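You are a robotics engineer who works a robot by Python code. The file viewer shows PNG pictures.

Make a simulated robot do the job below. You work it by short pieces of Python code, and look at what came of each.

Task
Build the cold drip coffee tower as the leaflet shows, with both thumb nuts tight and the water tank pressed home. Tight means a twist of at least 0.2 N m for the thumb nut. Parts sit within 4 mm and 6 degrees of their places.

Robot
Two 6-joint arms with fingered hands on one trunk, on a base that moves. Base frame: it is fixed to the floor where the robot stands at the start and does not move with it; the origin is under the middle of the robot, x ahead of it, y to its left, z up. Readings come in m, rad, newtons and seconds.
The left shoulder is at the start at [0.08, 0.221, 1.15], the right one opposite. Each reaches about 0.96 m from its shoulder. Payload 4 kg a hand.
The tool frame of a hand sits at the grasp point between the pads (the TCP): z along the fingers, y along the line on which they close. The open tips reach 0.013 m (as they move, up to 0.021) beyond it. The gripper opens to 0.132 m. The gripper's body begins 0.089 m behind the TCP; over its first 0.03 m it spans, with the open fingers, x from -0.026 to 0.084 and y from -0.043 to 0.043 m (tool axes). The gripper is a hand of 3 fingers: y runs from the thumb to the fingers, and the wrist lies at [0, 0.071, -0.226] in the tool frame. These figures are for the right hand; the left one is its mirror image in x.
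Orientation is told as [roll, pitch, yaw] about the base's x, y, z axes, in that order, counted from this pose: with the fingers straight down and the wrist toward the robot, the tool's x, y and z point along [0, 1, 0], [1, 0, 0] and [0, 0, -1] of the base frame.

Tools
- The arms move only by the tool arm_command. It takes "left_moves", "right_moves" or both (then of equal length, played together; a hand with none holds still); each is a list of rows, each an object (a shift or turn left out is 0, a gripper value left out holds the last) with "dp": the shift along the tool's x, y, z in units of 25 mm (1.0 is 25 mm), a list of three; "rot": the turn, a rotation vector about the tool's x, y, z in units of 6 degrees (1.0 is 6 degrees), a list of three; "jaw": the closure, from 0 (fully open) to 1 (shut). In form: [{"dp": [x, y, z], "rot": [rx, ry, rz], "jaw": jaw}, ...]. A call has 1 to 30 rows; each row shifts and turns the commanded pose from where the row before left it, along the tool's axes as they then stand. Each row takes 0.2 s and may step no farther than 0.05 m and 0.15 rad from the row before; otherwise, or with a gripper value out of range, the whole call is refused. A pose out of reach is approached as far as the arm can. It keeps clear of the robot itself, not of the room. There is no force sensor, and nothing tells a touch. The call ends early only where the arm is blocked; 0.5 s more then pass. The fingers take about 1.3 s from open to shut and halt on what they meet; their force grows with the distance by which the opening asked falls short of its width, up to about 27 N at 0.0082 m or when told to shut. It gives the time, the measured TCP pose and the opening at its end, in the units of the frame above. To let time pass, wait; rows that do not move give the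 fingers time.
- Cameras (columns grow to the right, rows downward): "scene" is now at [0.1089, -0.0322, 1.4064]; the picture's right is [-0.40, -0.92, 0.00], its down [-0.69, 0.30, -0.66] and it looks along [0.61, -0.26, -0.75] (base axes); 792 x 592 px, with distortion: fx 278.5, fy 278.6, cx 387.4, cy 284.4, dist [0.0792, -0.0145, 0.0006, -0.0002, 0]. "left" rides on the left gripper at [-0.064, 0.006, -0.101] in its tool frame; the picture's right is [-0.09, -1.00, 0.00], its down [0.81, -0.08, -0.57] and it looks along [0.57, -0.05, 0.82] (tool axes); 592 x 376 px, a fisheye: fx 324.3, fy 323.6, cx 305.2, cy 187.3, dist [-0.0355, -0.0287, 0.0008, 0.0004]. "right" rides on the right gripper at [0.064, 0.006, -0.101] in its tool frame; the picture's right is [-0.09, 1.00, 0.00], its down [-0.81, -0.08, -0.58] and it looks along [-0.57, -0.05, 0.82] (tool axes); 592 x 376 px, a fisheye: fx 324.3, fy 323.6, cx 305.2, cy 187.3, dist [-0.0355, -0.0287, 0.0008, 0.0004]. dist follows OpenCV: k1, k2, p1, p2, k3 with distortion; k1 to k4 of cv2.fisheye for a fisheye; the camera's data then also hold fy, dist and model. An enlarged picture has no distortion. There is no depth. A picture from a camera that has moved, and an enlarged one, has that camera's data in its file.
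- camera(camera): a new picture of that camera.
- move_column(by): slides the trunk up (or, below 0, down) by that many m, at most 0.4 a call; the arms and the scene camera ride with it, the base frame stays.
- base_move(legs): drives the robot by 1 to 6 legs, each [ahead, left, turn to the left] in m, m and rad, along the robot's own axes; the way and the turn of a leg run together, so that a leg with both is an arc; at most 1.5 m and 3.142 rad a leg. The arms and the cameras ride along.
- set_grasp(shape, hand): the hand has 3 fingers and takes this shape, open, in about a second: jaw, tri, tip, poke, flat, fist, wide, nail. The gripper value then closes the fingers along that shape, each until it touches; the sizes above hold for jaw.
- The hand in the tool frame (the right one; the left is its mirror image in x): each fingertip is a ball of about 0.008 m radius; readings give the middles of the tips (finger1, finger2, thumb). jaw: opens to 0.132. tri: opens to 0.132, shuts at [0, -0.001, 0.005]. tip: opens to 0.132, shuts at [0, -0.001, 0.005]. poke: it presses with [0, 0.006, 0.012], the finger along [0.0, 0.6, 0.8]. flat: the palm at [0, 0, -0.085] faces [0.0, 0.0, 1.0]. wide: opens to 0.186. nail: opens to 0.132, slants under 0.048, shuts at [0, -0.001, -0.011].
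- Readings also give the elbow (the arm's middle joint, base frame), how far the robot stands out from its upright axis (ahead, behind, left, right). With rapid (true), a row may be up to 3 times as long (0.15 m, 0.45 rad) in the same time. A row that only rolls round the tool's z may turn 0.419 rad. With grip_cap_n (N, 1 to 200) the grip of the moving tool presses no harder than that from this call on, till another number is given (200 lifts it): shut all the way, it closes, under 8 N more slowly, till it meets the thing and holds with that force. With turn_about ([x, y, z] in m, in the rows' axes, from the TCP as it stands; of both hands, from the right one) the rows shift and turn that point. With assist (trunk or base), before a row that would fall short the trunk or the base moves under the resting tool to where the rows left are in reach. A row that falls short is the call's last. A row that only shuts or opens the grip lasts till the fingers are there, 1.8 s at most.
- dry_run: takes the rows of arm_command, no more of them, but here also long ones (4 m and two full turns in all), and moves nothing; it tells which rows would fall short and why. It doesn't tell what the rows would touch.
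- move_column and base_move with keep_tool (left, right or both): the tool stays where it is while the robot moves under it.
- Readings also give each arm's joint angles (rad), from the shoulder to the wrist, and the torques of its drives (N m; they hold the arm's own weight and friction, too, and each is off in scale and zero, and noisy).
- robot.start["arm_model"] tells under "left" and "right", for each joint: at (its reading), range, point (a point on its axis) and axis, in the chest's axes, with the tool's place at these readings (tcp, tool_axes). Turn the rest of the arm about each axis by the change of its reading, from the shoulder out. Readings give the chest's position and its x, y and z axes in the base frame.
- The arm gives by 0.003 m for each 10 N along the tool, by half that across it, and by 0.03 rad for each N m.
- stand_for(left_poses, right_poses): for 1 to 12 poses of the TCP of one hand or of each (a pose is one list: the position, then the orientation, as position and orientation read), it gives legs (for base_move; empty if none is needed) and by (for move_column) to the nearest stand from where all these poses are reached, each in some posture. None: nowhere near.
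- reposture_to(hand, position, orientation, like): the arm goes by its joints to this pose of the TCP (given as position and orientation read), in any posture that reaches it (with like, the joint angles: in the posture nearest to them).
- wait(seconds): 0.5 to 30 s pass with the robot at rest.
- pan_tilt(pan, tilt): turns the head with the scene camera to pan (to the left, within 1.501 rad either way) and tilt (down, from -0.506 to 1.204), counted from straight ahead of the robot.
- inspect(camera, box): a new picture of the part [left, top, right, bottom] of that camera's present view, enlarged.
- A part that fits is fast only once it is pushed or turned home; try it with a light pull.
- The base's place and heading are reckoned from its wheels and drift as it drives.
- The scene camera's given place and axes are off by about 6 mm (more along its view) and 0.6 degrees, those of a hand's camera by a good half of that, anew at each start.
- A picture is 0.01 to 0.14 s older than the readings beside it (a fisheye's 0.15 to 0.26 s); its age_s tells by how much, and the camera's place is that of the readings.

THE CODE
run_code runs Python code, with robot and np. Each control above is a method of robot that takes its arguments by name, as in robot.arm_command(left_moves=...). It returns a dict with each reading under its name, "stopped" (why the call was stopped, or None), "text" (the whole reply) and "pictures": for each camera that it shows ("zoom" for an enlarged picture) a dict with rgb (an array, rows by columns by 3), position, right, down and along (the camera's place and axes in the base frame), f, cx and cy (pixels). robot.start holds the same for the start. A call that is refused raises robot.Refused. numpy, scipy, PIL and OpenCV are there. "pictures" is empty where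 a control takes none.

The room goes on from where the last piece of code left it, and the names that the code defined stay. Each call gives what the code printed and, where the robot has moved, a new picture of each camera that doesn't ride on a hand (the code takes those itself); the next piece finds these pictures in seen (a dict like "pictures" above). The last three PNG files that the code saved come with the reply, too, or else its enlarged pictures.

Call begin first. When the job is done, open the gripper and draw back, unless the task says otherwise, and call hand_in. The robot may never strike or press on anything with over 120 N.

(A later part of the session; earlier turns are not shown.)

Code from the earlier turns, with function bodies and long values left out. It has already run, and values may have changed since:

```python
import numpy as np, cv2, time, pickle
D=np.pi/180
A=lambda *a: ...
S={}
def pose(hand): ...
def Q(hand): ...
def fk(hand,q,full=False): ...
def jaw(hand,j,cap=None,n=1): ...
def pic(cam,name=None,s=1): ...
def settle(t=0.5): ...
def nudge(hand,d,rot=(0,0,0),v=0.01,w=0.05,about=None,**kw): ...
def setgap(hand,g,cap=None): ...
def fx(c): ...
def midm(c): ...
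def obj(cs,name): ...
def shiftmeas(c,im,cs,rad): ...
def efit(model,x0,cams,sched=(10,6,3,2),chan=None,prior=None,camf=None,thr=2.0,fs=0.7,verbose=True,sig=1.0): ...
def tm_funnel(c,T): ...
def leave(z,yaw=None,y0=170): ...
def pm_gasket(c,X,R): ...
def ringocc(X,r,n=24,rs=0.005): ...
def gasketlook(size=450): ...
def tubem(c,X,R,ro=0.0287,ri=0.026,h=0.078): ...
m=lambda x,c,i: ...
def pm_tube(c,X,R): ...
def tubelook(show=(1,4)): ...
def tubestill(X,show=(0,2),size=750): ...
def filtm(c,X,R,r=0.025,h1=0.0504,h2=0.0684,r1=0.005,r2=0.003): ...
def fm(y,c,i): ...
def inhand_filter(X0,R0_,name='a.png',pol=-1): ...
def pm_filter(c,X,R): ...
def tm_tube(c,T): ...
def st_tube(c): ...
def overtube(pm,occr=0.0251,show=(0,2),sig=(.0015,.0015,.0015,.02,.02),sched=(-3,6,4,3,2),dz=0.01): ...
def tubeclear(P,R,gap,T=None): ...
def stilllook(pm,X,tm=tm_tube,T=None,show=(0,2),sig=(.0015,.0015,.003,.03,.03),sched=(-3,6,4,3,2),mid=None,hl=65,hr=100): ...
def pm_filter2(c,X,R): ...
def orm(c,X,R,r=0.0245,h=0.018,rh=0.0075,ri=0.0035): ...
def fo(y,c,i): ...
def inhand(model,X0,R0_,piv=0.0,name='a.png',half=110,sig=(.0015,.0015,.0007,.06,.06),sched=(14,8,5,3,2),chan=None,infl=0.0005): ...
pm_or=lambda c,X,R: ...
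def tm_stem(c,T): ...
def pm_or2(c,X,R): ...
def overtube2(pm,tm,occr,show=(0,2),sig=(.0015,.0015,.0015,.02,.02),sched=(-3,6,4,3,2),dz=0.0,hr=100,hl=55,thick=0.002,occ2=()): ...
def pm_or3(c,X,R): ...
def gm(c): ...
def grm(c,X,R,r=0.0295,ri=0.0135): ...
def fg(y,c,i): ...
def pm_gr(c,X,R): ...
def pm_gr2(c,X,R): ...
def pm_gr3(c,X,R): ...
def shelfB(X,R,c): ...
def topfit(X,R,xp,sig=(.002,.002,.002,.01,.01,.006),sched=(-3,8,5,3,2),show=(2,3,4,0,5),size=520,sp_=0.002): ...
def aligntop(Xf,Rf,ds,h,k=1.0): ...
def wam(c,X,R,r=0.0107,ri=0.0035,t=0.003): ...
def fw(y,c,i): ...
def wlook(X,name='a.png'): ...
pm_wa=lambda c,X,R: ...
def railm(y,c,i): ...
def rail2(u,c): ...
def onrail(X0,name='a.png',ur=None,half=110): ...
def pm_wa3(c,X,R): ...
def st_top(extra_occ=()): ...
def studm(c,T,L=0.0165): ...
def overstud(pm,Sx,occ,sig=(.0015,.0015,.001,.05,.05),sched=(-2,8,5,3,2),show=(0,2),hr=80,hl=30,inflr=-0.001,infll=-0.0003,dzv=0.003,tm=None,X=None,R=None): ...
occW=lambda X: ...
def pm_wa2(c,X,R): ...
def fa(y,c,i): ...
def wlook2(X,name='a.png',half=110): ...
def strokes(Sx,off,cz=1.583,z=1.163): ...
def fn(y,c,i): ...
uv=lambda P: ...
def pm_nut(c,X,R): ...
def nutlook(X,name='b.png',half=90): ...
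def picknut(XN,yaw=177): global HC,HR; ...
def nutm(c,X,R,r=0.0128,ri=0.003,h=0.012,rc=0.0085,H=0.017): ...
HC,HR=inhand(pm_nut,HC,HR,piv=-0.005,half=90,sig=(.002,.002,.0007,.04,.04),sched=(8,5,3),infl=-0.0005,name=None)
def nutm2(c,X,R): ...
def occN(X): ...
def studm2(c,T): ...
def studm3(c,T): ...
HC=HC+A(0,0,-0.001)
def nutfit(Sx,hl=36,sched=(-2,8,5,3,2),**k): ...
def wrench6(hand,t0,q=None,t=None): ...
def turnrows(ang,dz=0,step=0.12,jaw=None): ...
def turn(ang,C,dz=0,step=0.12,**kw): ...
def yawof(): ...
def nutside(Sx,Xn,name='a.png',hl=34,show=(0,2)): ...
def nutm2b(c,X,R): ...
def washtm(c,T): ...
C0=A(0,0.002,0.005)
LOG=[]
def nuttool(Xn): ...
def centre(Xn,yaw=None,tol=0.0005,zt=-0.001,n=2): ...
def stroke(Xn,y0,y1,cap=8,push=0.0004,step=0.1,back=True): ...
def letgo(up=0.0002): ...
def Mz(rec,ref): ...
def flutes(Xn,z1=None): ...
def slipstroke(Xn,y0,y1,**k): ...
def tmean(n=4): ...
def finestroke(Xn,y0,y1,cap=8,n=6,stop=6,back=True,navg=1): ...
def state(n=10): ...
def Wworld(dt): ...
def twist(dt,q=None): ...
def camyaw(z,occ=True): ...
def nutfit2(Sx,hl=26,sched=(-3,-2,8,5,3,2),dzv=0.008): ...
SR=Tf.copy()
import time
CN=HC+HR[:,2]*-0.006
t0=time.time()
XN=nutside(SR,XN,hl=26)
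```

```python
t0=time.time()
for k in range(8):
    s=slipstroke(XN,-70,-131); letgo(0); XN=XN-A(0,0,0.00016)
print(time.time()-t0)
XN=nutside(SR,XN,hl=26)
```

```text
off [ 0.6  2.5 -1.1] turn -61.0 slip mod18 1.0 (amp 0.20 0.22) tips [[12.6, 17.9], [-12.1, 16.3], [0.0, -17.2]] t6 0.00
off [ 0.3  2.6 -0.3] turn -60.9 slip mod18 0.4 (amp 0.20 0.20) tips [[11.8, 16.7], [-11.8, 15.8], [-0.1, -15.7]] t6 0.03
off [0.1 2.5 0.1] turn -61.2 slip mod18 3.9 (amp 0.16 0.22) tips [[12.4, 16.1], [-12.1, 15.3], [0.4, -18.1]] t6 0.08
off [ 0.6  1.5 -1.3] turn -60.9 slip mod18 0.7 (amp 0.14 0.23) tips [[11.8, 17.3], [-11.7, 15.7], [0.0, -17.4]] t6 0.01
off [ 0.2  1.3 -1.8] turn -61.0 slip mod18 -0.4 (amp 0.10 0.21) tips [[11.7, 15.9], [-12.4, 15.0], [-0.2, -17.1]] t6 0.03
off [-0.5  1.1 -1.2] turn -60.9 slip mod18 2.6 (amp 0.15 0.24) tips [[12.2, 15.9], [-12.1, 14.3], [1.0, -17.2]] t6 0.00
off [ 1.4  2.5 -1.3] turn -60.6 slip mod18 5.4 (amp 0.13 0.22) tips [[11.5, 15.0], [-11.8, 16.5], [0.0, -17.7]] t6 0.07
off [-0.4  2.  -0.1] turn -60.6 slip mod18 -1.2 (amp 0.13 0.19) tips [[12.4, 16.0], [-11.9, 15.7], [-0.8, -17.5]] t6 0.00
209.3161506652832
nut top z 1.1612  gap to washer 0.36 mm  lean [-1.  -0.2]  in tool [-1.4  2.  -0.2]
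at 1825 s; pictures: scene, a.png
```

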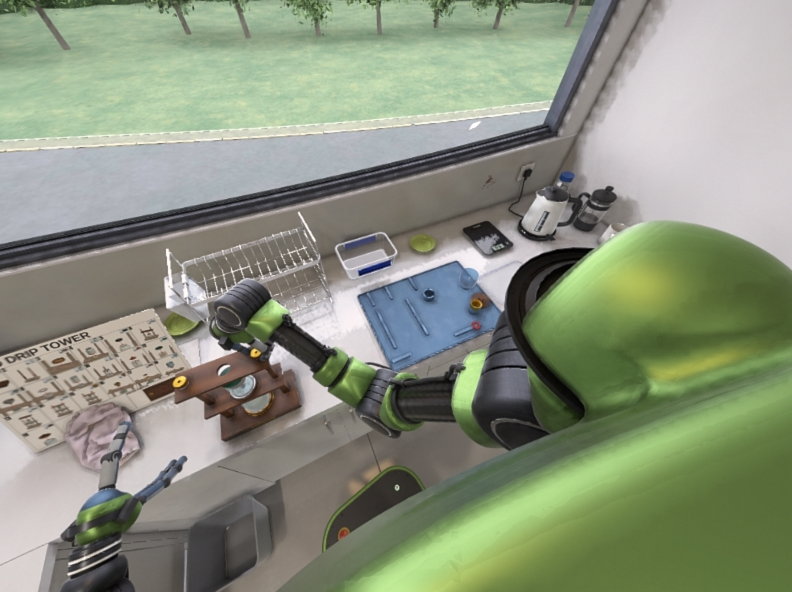

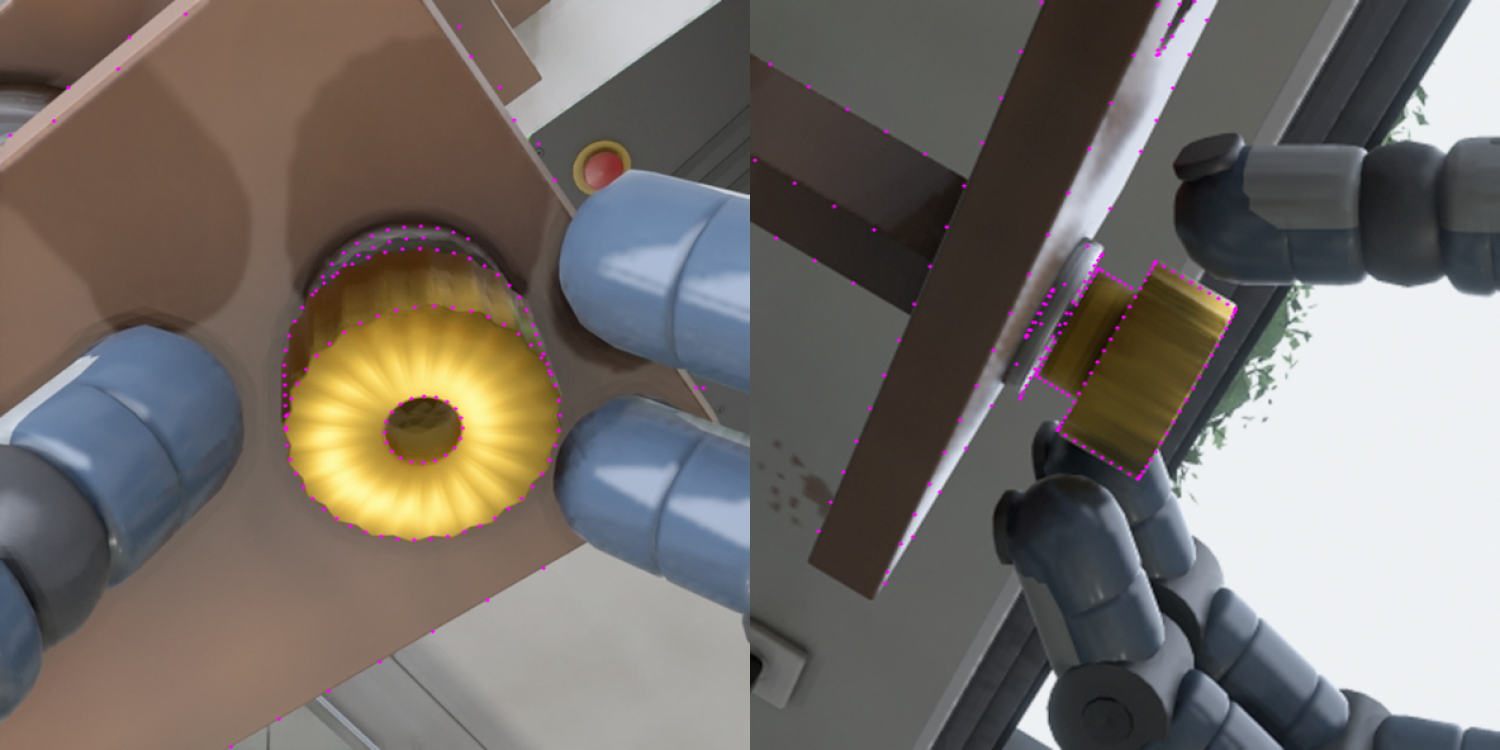

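```python
t0=time.time()
for k in range(4):
    s=slipstroke(XN,-70,-131); letgo(0); XN=XN-A(0,0,0.00016)
    if abs(LOG[-1]['tb'][6])>0.12: break
print(time.time()-t0)
XN=nutside(SR,XN,hl=26)
```

```text
off [-0.6  1.9  0.6] turn -61.0 slip mod18 2.1 (amp 0.19 0.20) tips [[12.4, 16.0], [-11.6, 15.5], [-0.1, -17.5]] t6 0.03
off [ 0.4  1.9 -1.7] turn -60.8 slip mod18 4.6 (amp 0.19 0.23) tips [[11.6, 15.9], [-12.1, 16.0], [-0.5, -17.6]] t6 -0.03
off [-0.1  2.2 -1.6] turn -60.9 slip mod18 1.2 (amp 0.20 0.19) tips [[12.9, 16.8], [-12.2, 15.9], [-0.2, -18.2]] t6 0.01
off [-0.   2.2  0.2] turn -61.2 slip mod18 1.6 (amp 0.17 0.23) tips [[11.6, 16.4], [-11.8, 17.1], [-0.1, -16.0]] t6 0.05
107.27300262451172
nut top z 1.1607  gap to washer 0.17 mm  lean [-0.3 -0.5]  in tool [-1.4  1.5 -1.9]
at 1861 s; pictures: scene, a.png
```

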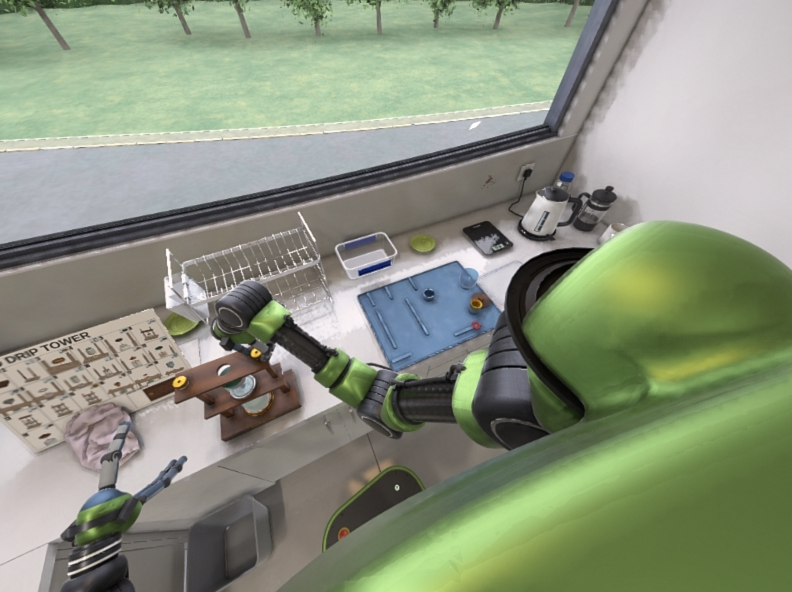

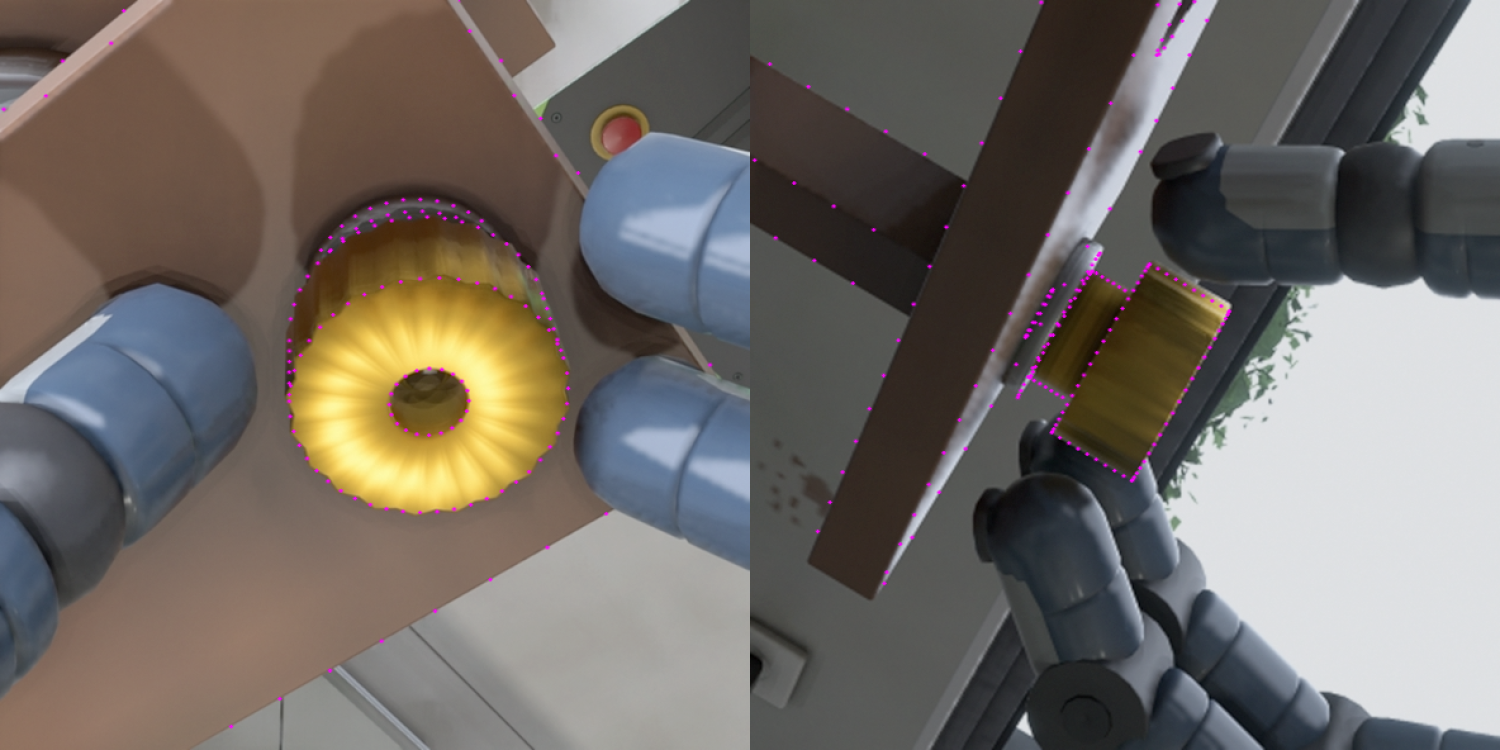

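```python
t0=time.time()
for k in range(4):
    sl=finestroke(XN,-70,-131,cap=8,n=5)
    if sl: break
    letgo(0); XN=XN-A(0,0,0.00016)
    if time.time()-t0>200: break
print(sl,time.time()-t0,yawof())
```

```text
(yaw, slip, t6): [(-82.3, 3.0, -0.02), (-94.3, 0.3, -0.01), (-106.7, 0.3, 0.02), (-118.8, 0.3, -0.06), (-131.0, -0.2, -0.04)]
(yaw, slip, t6): [(-82.4, 1.3, 0.06), (-94.6, 0.6, 0.03), (-106.7, 0.4, -0.02), (-118.6, 0.4, 0.03), (-131.3, 0.4, -0.1)]
(yaw, slip, t6): [(-82.0, 0.6, 0.03), (-94.3, -0.3, 0.02), (-106.5, 1.0, 0.03), (-118.5, 0.7, 0.01), (-130.7, 1.1, 0.01)]
(yaw, slip, t6): [(-82.1, 6.6, 0.1)]
True 183.59976172447205 -82.08250668823688
at 1911 s; pictures: scene, 3621_zoom.png, 3625_zoom.png, 3629_zoom.png
```

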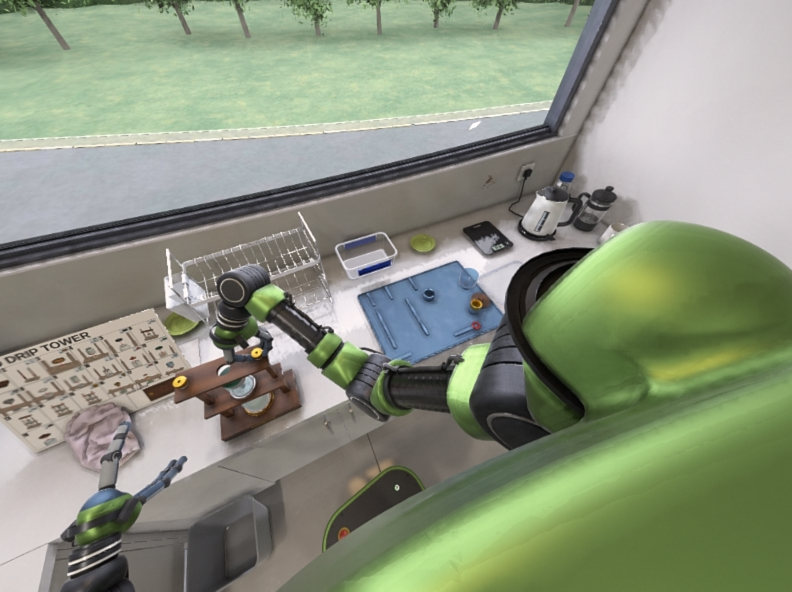

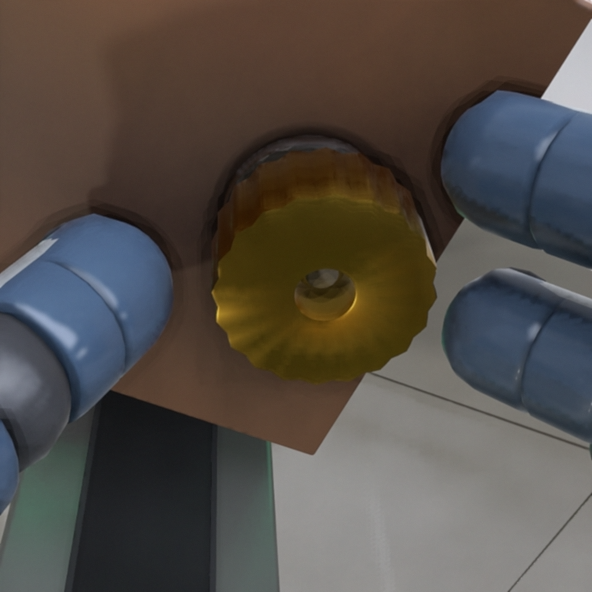

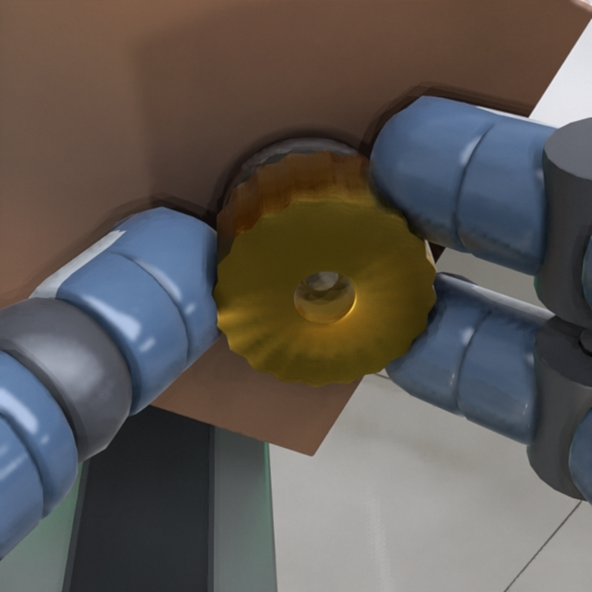

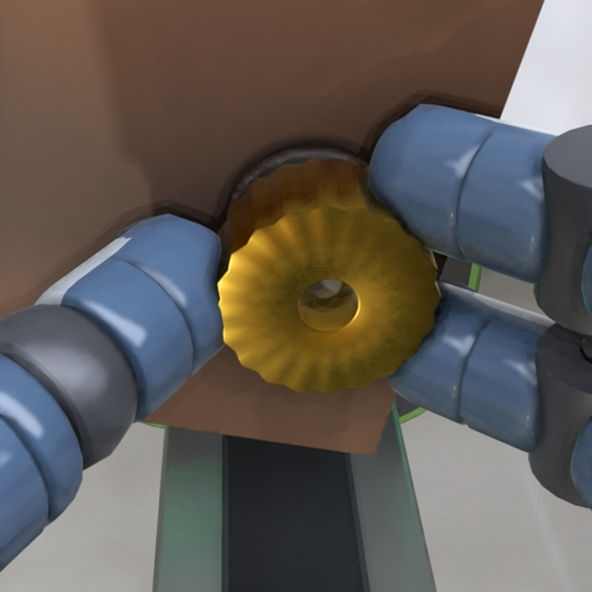

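```python
def step(Xn,ang,navg=4):
    f0=flutes(Xn); ya=yawof(); turn(ang*D,C0,dz=0,step=0.05); T,Y=state(navg); f1=flutes(Xn); yb=Y.mean()
    slip=((f1[0]-f0[0])-(yb-ya)+3)%18-3
    print('yaw %.1f turned %.1f slip %.1f nut moved %.1f  t4-6'%(yb,yb-ya,slip,yb-ya+slip),T.mean(0)[4:].round(3),'amp %.2f'%f1[1]); return T,Y,slip
for k in range(2): Ta,Ya,s=step(XN,-8)
Ta,Ya=state(); letgo(0); Tb,Yb=state(); print('twist',twist(Ta.mean(0)-Tb.mean(0)),'spring',(Yb.mean()-Ya.mean())*D/0.03)
XN=nutside(SR,XN,hl=26)
```

```text
yaw -89.9 turned -7.8 slip 0.1 nut moved -7.7  t4-6 [0.232 0.122 0.082] amp 0.15
yaw -97.7 turned -7.8 slip 1.1 nut moved -6.7  t4-6 [0.057 0.005 0.11 ] amp 0.16
twist 0.1410554548194868 spring -0.2233333333333272
nut top z 1.1604  gap to washer -0.08 mm  lean [ 0.  -0.7]  in tool [-0.1  2.5 -1.1]
at 1929 s; pictures: scene, a.png
```

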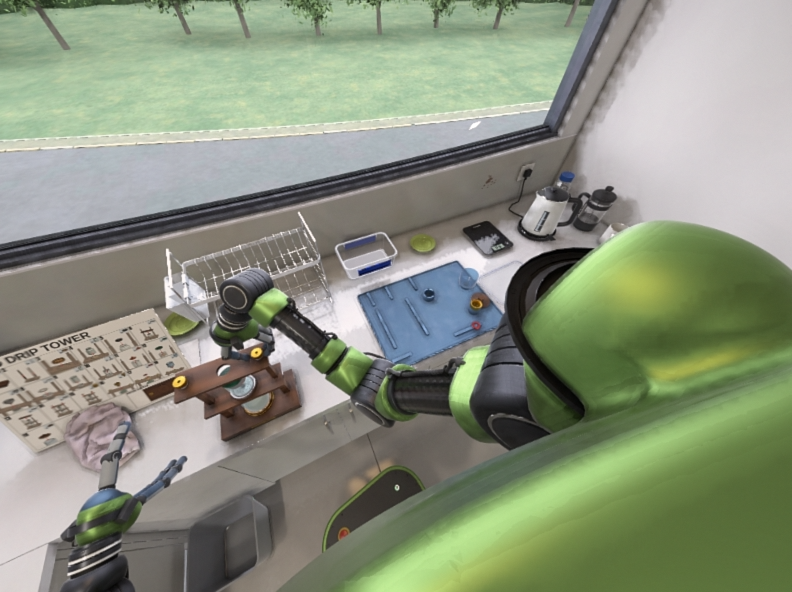

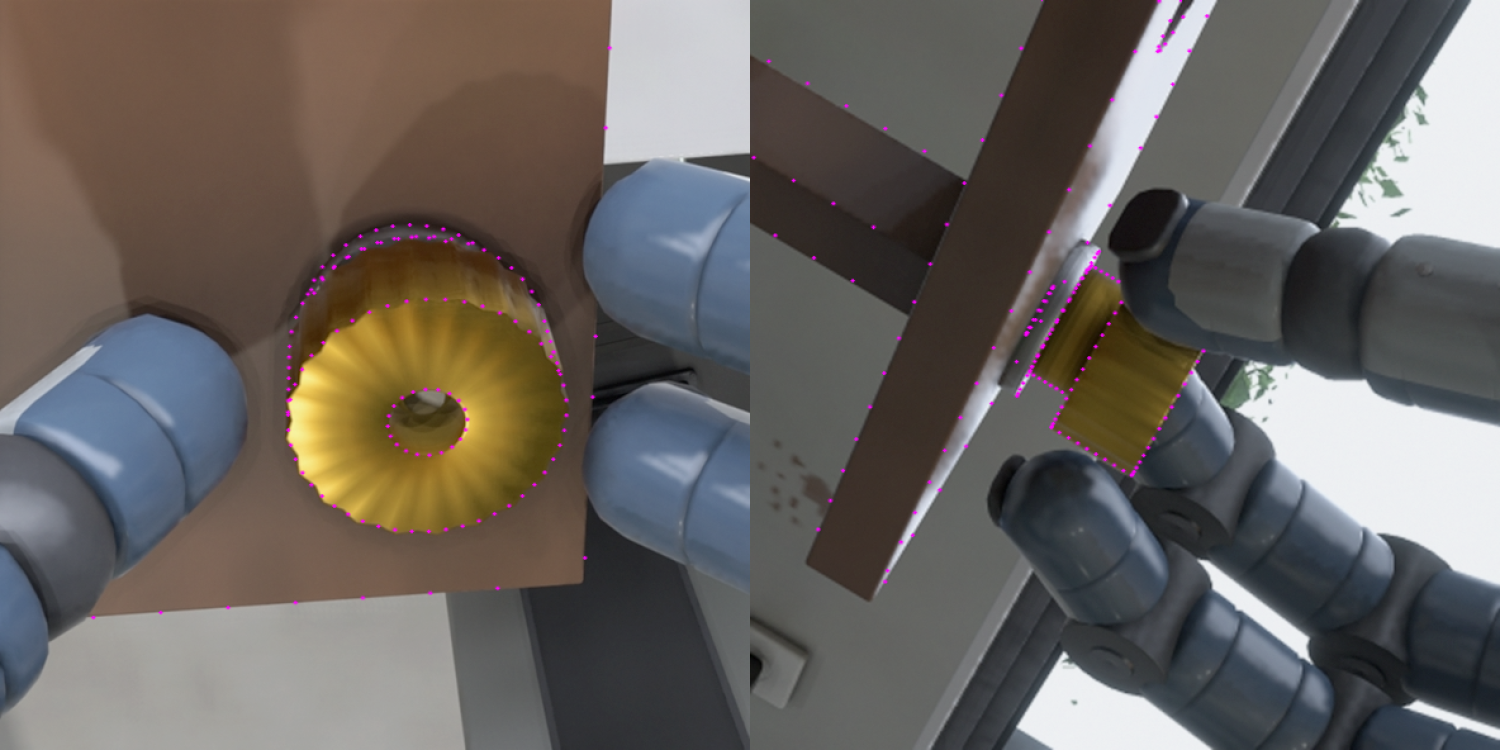

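```python
turn((-84-yawof())*D,C0,step=0.14); settle()
t=centre(XN,-84,tol=0.0005,n=3); print(t*1000)
T0_,Y0_=state(10); zb=fx(pic('right')); cy0=camyaw(zb)[0]+yawof(); print('shelf yaw',cy0)
jaw('right',1.0,18); T1_,Y1_=state(6); print('twist after grip',twist(T1_.mean(0)-T0_.mean(0)),S['right_finger_gap'])
for k in range(4):
    Ta,Ya,s=step(XN,-5,6); tw=twist(Ta.mean(0)-T0_.mean(0)); cy=camyaw(fx(pic('right')))[0]+Ya.mean()
    print('   twist %.3f shelf yaw %.2f'%(tw,cy-cy0))
    if tw>0.32 or abs(cy-cy0)>2.5: break
```

```text
[ 0.2901  1.9716 -1.9976]
shelf yaw -0.1860599451741649
twist after grip -0.059198152894491984 0.0179
yaw -88.6 turned -4.7 slip 3.5 nut moved -1.2  t4-6 [0.698 0.297 0.063] amp 0.20
   twist 0.055 shelf yaw -0.15
yaw -93.3 turned -4.7 slip 2.4 nut moved -2.3  t4-6 [0.598 0.33  0.083] amp 0.18
   twist 0.102 shelf yaw -0.18
yaw -98.7 turned -5.4 slip 0.5 nut moved -4.9  t4-6 [0.57  0.385 0.11 ] amp 0.19
   twist 0.143 shelf yaw -0.35
yaw -103.6 turned -4.9 slip 0.6 nut moved -4.2  t4-6 [0.512 0.41  0.118] amp 0.18
   twist 0.167 shelf yaw -0.21
at 1956 s; pictures: scene, 3740_zoom.png, 3743_zoom.png, 3752_zoom.png
```

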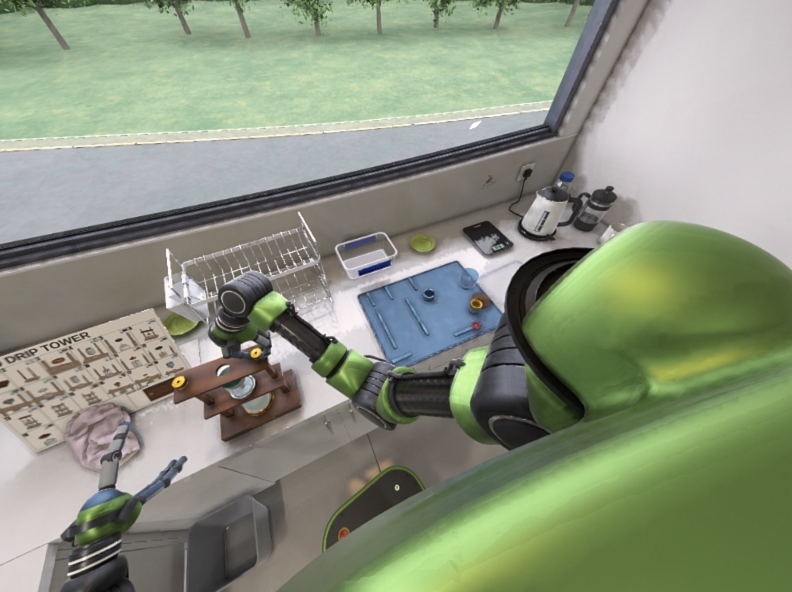

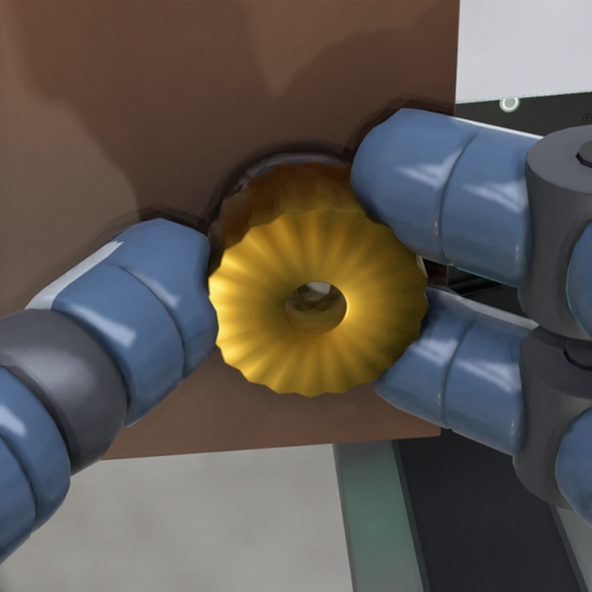

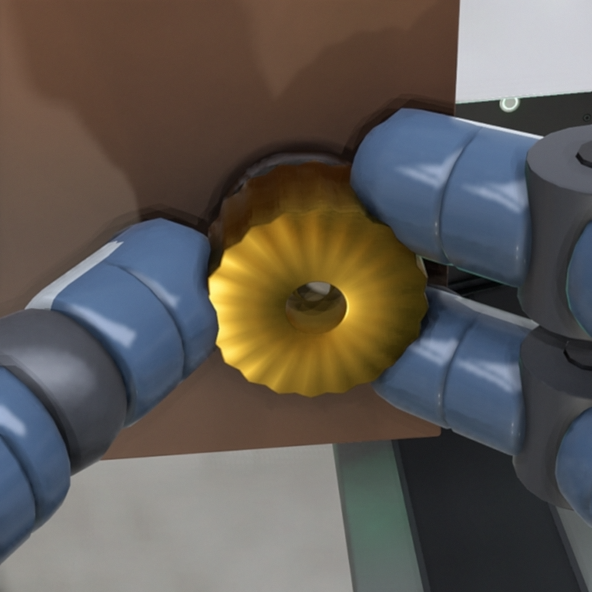

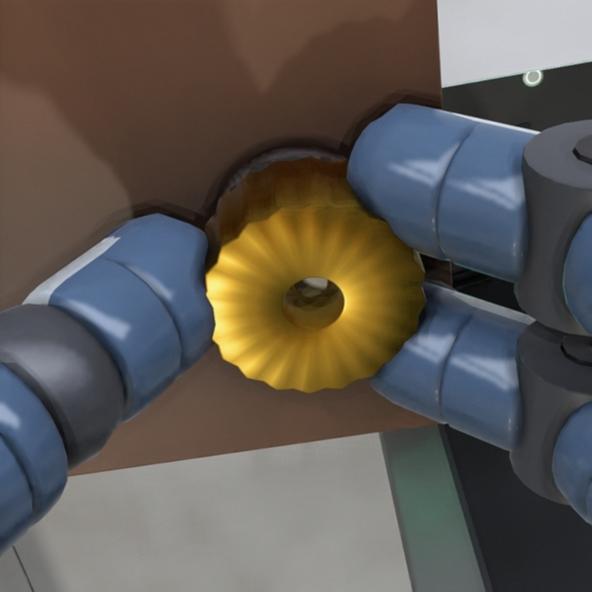

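```python
for k in range(4):
    Ta,Ya,s=step(XN,-6,6); tw=twist(Ta.mean(0)-T0_.mean(0)); cy=camyaw(fx(pic('right')))[0]+Ya.mean()
    print('   twist %.3f shelf yaw %.2f'%(tw,cy-cy0))
    if tw>0.32 or abs(cy-cy0)>2.5: break
Ta,Ya=state(14); letgo(0); Tb,Yb=state(14); print('twist',twist(Ta.mean(0)-Tb.mean(0)),(Ta.mean(0)-Tb.mean(0)).round(3),'spring',(Yb.mean()-Ya.mean())*D/0.03)
print('shelf yaw',camyaw(fx(pic('right')))[0]+Yb.mean()-cy0)
XN=nutside(SR,XN,hl=26)
```

```text
yaw -109.4 turned -5.8 slip 0.8 nut moved -5.0  t4-6 [0.383 0.353 0.15 ] amp 0.20
   twist 0.216 shelf yaw -0.33
yaw -115.4 turned -6.0 slip 1.1 nut moved -5.0  t4-6 [0.432 0.487 0.147] amp 0.20
   twist 0.220 shelf yaw -0.37
yaw -121.3 turned -5.9 slip 1.0 nut moved -4.9  t4-6 [0.243 0.417 0.153] amp 0.23
   twist 0.271 shelf yaw -0.35
yaw -127.6 turned -6.3 slip 1.4 nut moved -4.9  t4-6 [0.133 0.502 0.147] amp 0.20
   twist 0.311 shelf yaw -0.44
twist 0.17385001573471132 [ 0.194  1.741  0.094  1.762 -0.005  0.255  0.139] spring -0.2000000000000034
shelf yaw -0.04436980796042178
nut top z 1.1602  gap to washer -0.24 mm  lean [-0.6 -0.6]  in tool [-0.8  3.2 -1.4]
at 1989 s; pictures: scene, a.png
```

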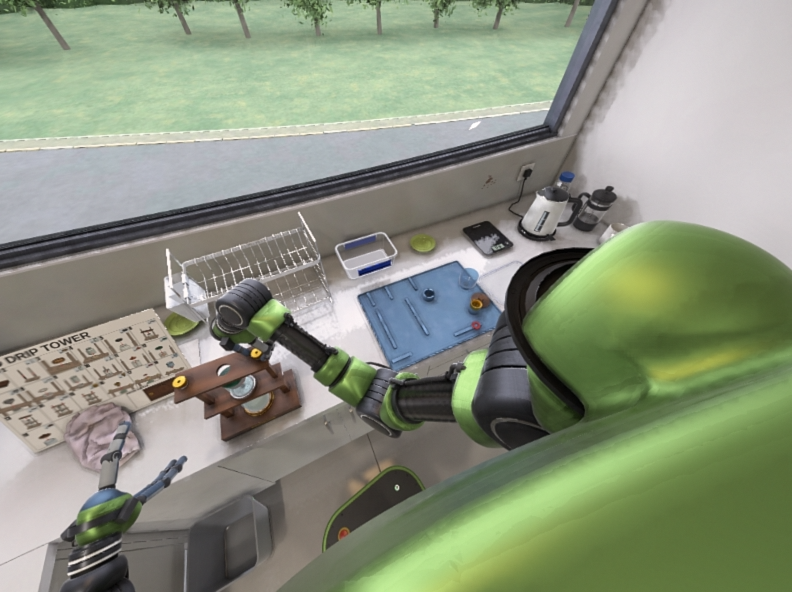

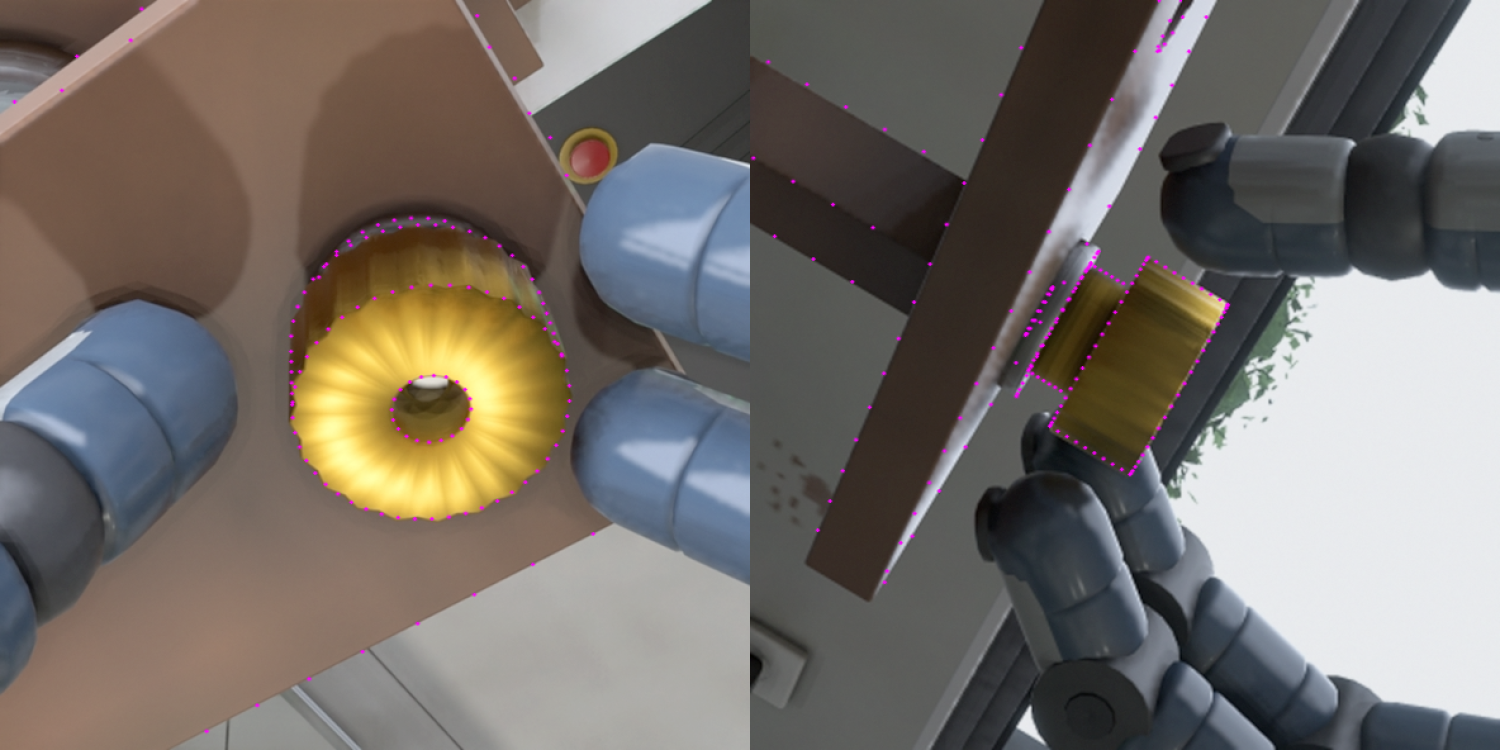

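```python
def tighten(Xn,y0,y1,cap,ang=-8,t6max=0.25):
    turn((y0-yawof())*D,C0,step=0.14); settle()
    t=centre(Xn,y0,tol=0.0005,n=3); T0_,Y0_=state(8); cy0=camyaw(fx(pic('right')))[0]+Y0_.mean()
    jaw('right',1.0,cap); settle()
    while yawof()+ang>y1-1:
        Ta,Ya,s=step(Xn,ang,6); cy=camyaw(fx(pic('right')))[0]+Ya.mean(); d6=Ta.mean(0)[6]-T0_.mean(0)[6]
        print('   d6 %.3f shelf yaw %.2f'%(d6,cy-cy0))
        if d6>t6max or abs(cy-cy0)>2.0: break
    Ta,Ya=state(14); letgo(0); Tb,Yb=state(14); tw=twist(Ta.mean(0)-Tb.mean(0)); sp=(Ya.mean()-Yb.mean())*D/0.03
    print('TWIST by drives %.3f, by spring-back %.3f'%(tw,sp),(Ta.mean(0)-Tb.mean(0)).round(3),'shelf yaw after %.2f'%(camyaw(fx(pic('right')))[0]+Yb.mean()-cy0)); return tw,sp
t0=time.time(); tighten(XN,-78,-128,22); print(time.time()-t0)
XN=nutside(SR,XN,hl=26)
```

```text
yaw -85.6 turned -7.7 slip 6.4 nut moved -1.3  t4-6 [0.308 0.125 0.142] amp 0.15
   d6 0.135 shelf yaw -0.28
yaw -93.3 turned -7.7 slip 1.5 nut moved -6.2  t4-6 [0.248 0.145 0.157] amp 0.15
   d6 0.150 shelf yaw -0.34
yaw -101.0 turned -7.7 slip 0.4 nut moved -7.3  t4-6 [0.465 0.41  0.193] amp 0.16
   d6 0.187 shelf yaw -0.29
yaw -109.2 turned -8.2 slip 0.2 nut moved -8.0  t4-6 [0.365 0.482 0.168] amp 0.18
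   d6 0.162 shelf yaw -0.30
yaw -117.3 turned -8.1 slip 0.6 nut moved -7.5  t4-6 [0.025 0.327 0.187] amp 0.16
   d6 0.180 shelf yaw -0.37
yaw -125.1 turned -7.8 slip 1.4 nut moved -6.4  t4-6 [-0.018  0.395  0.21 ] amp 0.19
   d6 0.204 shelf yaw -0.40
TWIST by drives 0.302, by spring-back 0.367 [ 0.505  0.484  0.027  0.42  -0.201  0.146  0.209] shelf yaw after -0.00
165.01541137695312
nut top z 1.1602  gap to washer -0.16 mm  lean [-0.1 -0.2]  in tool [-1.6  3.2 -0.4]
at 2040 s; pictures: scene, a.png
```

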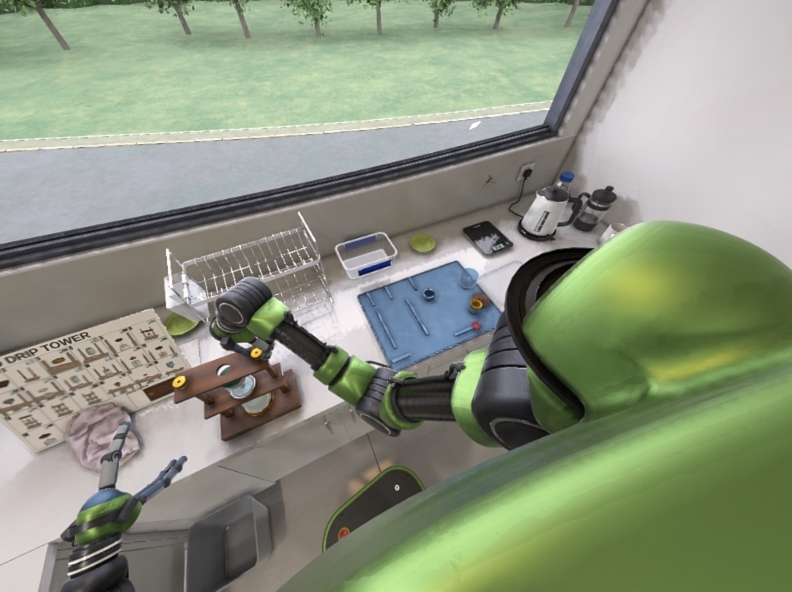

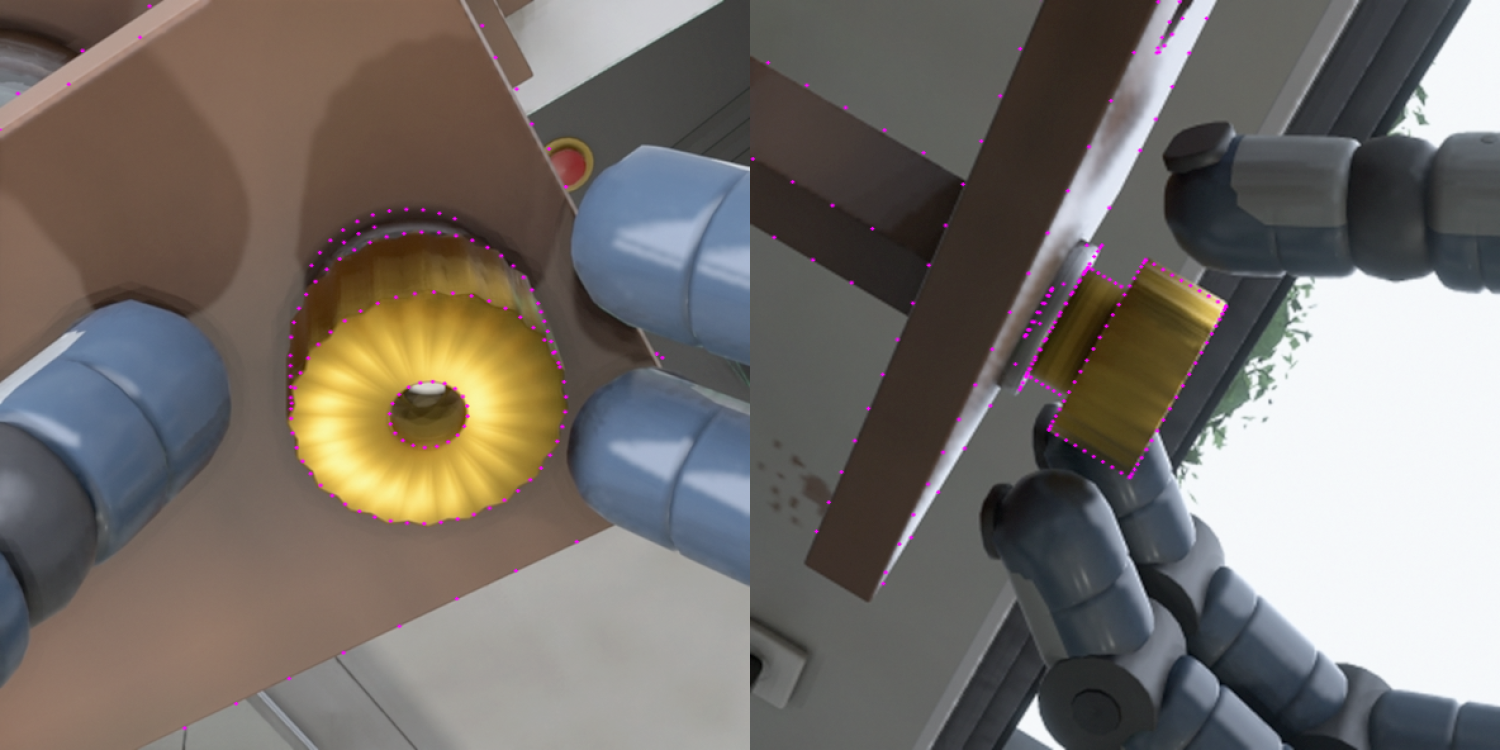

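```python
q=Q('right'); p,R,pts,axs=fk('right',q,True); print('last axis in tool',R.T@axs[6],'point',R.T@(pts[6]-p))
t0=time.time(); tighten(XN,-84,-118,25,ang=-8,t6max=0.27); print(time.time()-t0)
XN=nutside(SR,XN,hl=26)
```

```text
last axis in tool [-0.     -0.6428  0.766 ] point [ 0.0001  0.0257 -0.172 ]
yaw -91.6 turned -7.5 slip 7.1 nut moved -0.4  t4-6 [0.175 0.185 0.148] amp 0.20
   d6 0.143 shelf yaw -0.28
yaw -99.3 turned -7.7 slip 6.9 nut moved -0.8  t4-6 [0.03  0.297 0.158] amp 0.21
   d6 0.153 shelf yaw -0.26
yaw -107.5 turned -8.2 slip 8.0 nut moved -0.2  t4-6 [-0.172  0.037  0.092] amp 0.17
   d6 0.087 shelf yaw -0.27
yaw -115.7 turned -8.2 slip 7.9 nut moved -0.3  t4-6 [-0.23   0.11   0.068] amp 0.17
   d6 0.063 shelf yaw -0.45
TWIST by drives 0.189, by spring-back 0.169 [ 1.042  0.234  0.024  0.277 -0.483 -0.122  0.05 ] shelf yaw after -0.01
120.69440364837646
nut top z 1.1601  gap to washer -0.23 mm  lean [-0.4 -0.4]  in tool [ 0.3  3.5 -1.2]
at 2081 s; pictures: scene, a.png
```

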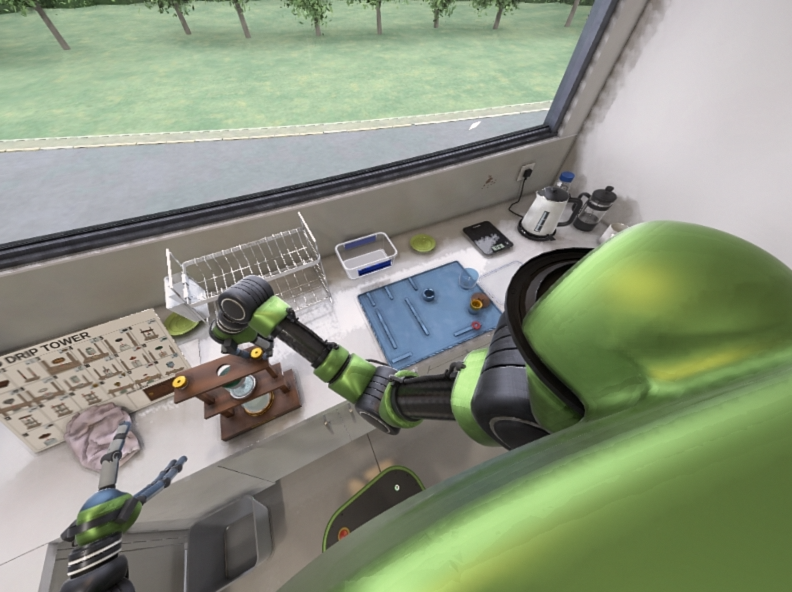

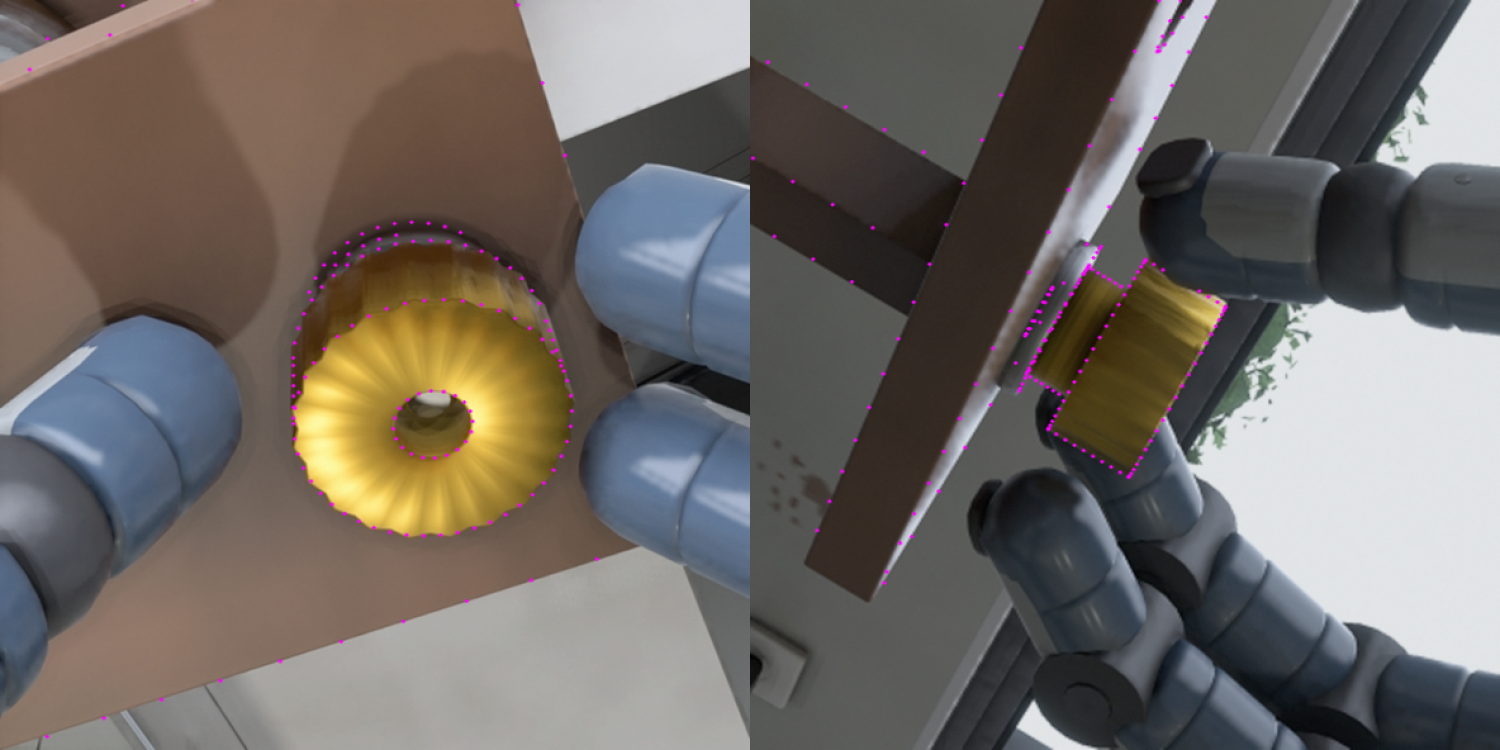

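```python
def step(Xn,ang,navg=4):
    f0=flutes(Xn); ya=yawof(); turn(ang*D,C0,dz=0,step=0.05); T,Y=state(navg); f1=flutes(Xn); yb=Y.mean()
    slip=((f1[0]-f0[0])-(yb-ya)+3)%18-3
    print('yaw %.1f turned %.1f slip %.1f nut moved %.1f  t4-6'%(yb,yb-ya,slip,yb-ya+slip),T.mean(0)[4:].round(3),'tips',(np.array(S['right_fingertips'])*1000).round(1).tolist()); return T,Y,slip
t0=time.time(); tighten(XN,-78,-112,22,ang=-8,t6max=0.26); print(time.time()-t0)
XN=nutside(SR,XN,hl=26)
```

```text
yaw -85.1 turned -7.4 slip 5.8 nut moved -1.7  t4-6 [-0.043 -0.042  0.29 ] tips [[11.4, 17.3, 4.8], [-12.2, 16.5, 4.2], [0.9, -15.1, 3.8]]
   d6 0.283 shelf yaw -0.52
TWIST by drives 0.323, by spring-back 0.400 [ 1.387 -0.146 -0.065  0.226 -0.434 -0.094  0.281] shelf yaw after -0.07
75.50297045707703
nut top z 1.1603  gap to washer 0.19 mm  lean [ 0.3 -1.1]  in tool [-0.5  3.2 -0.6]
at 2112 s; pictures: scene, a.png
```

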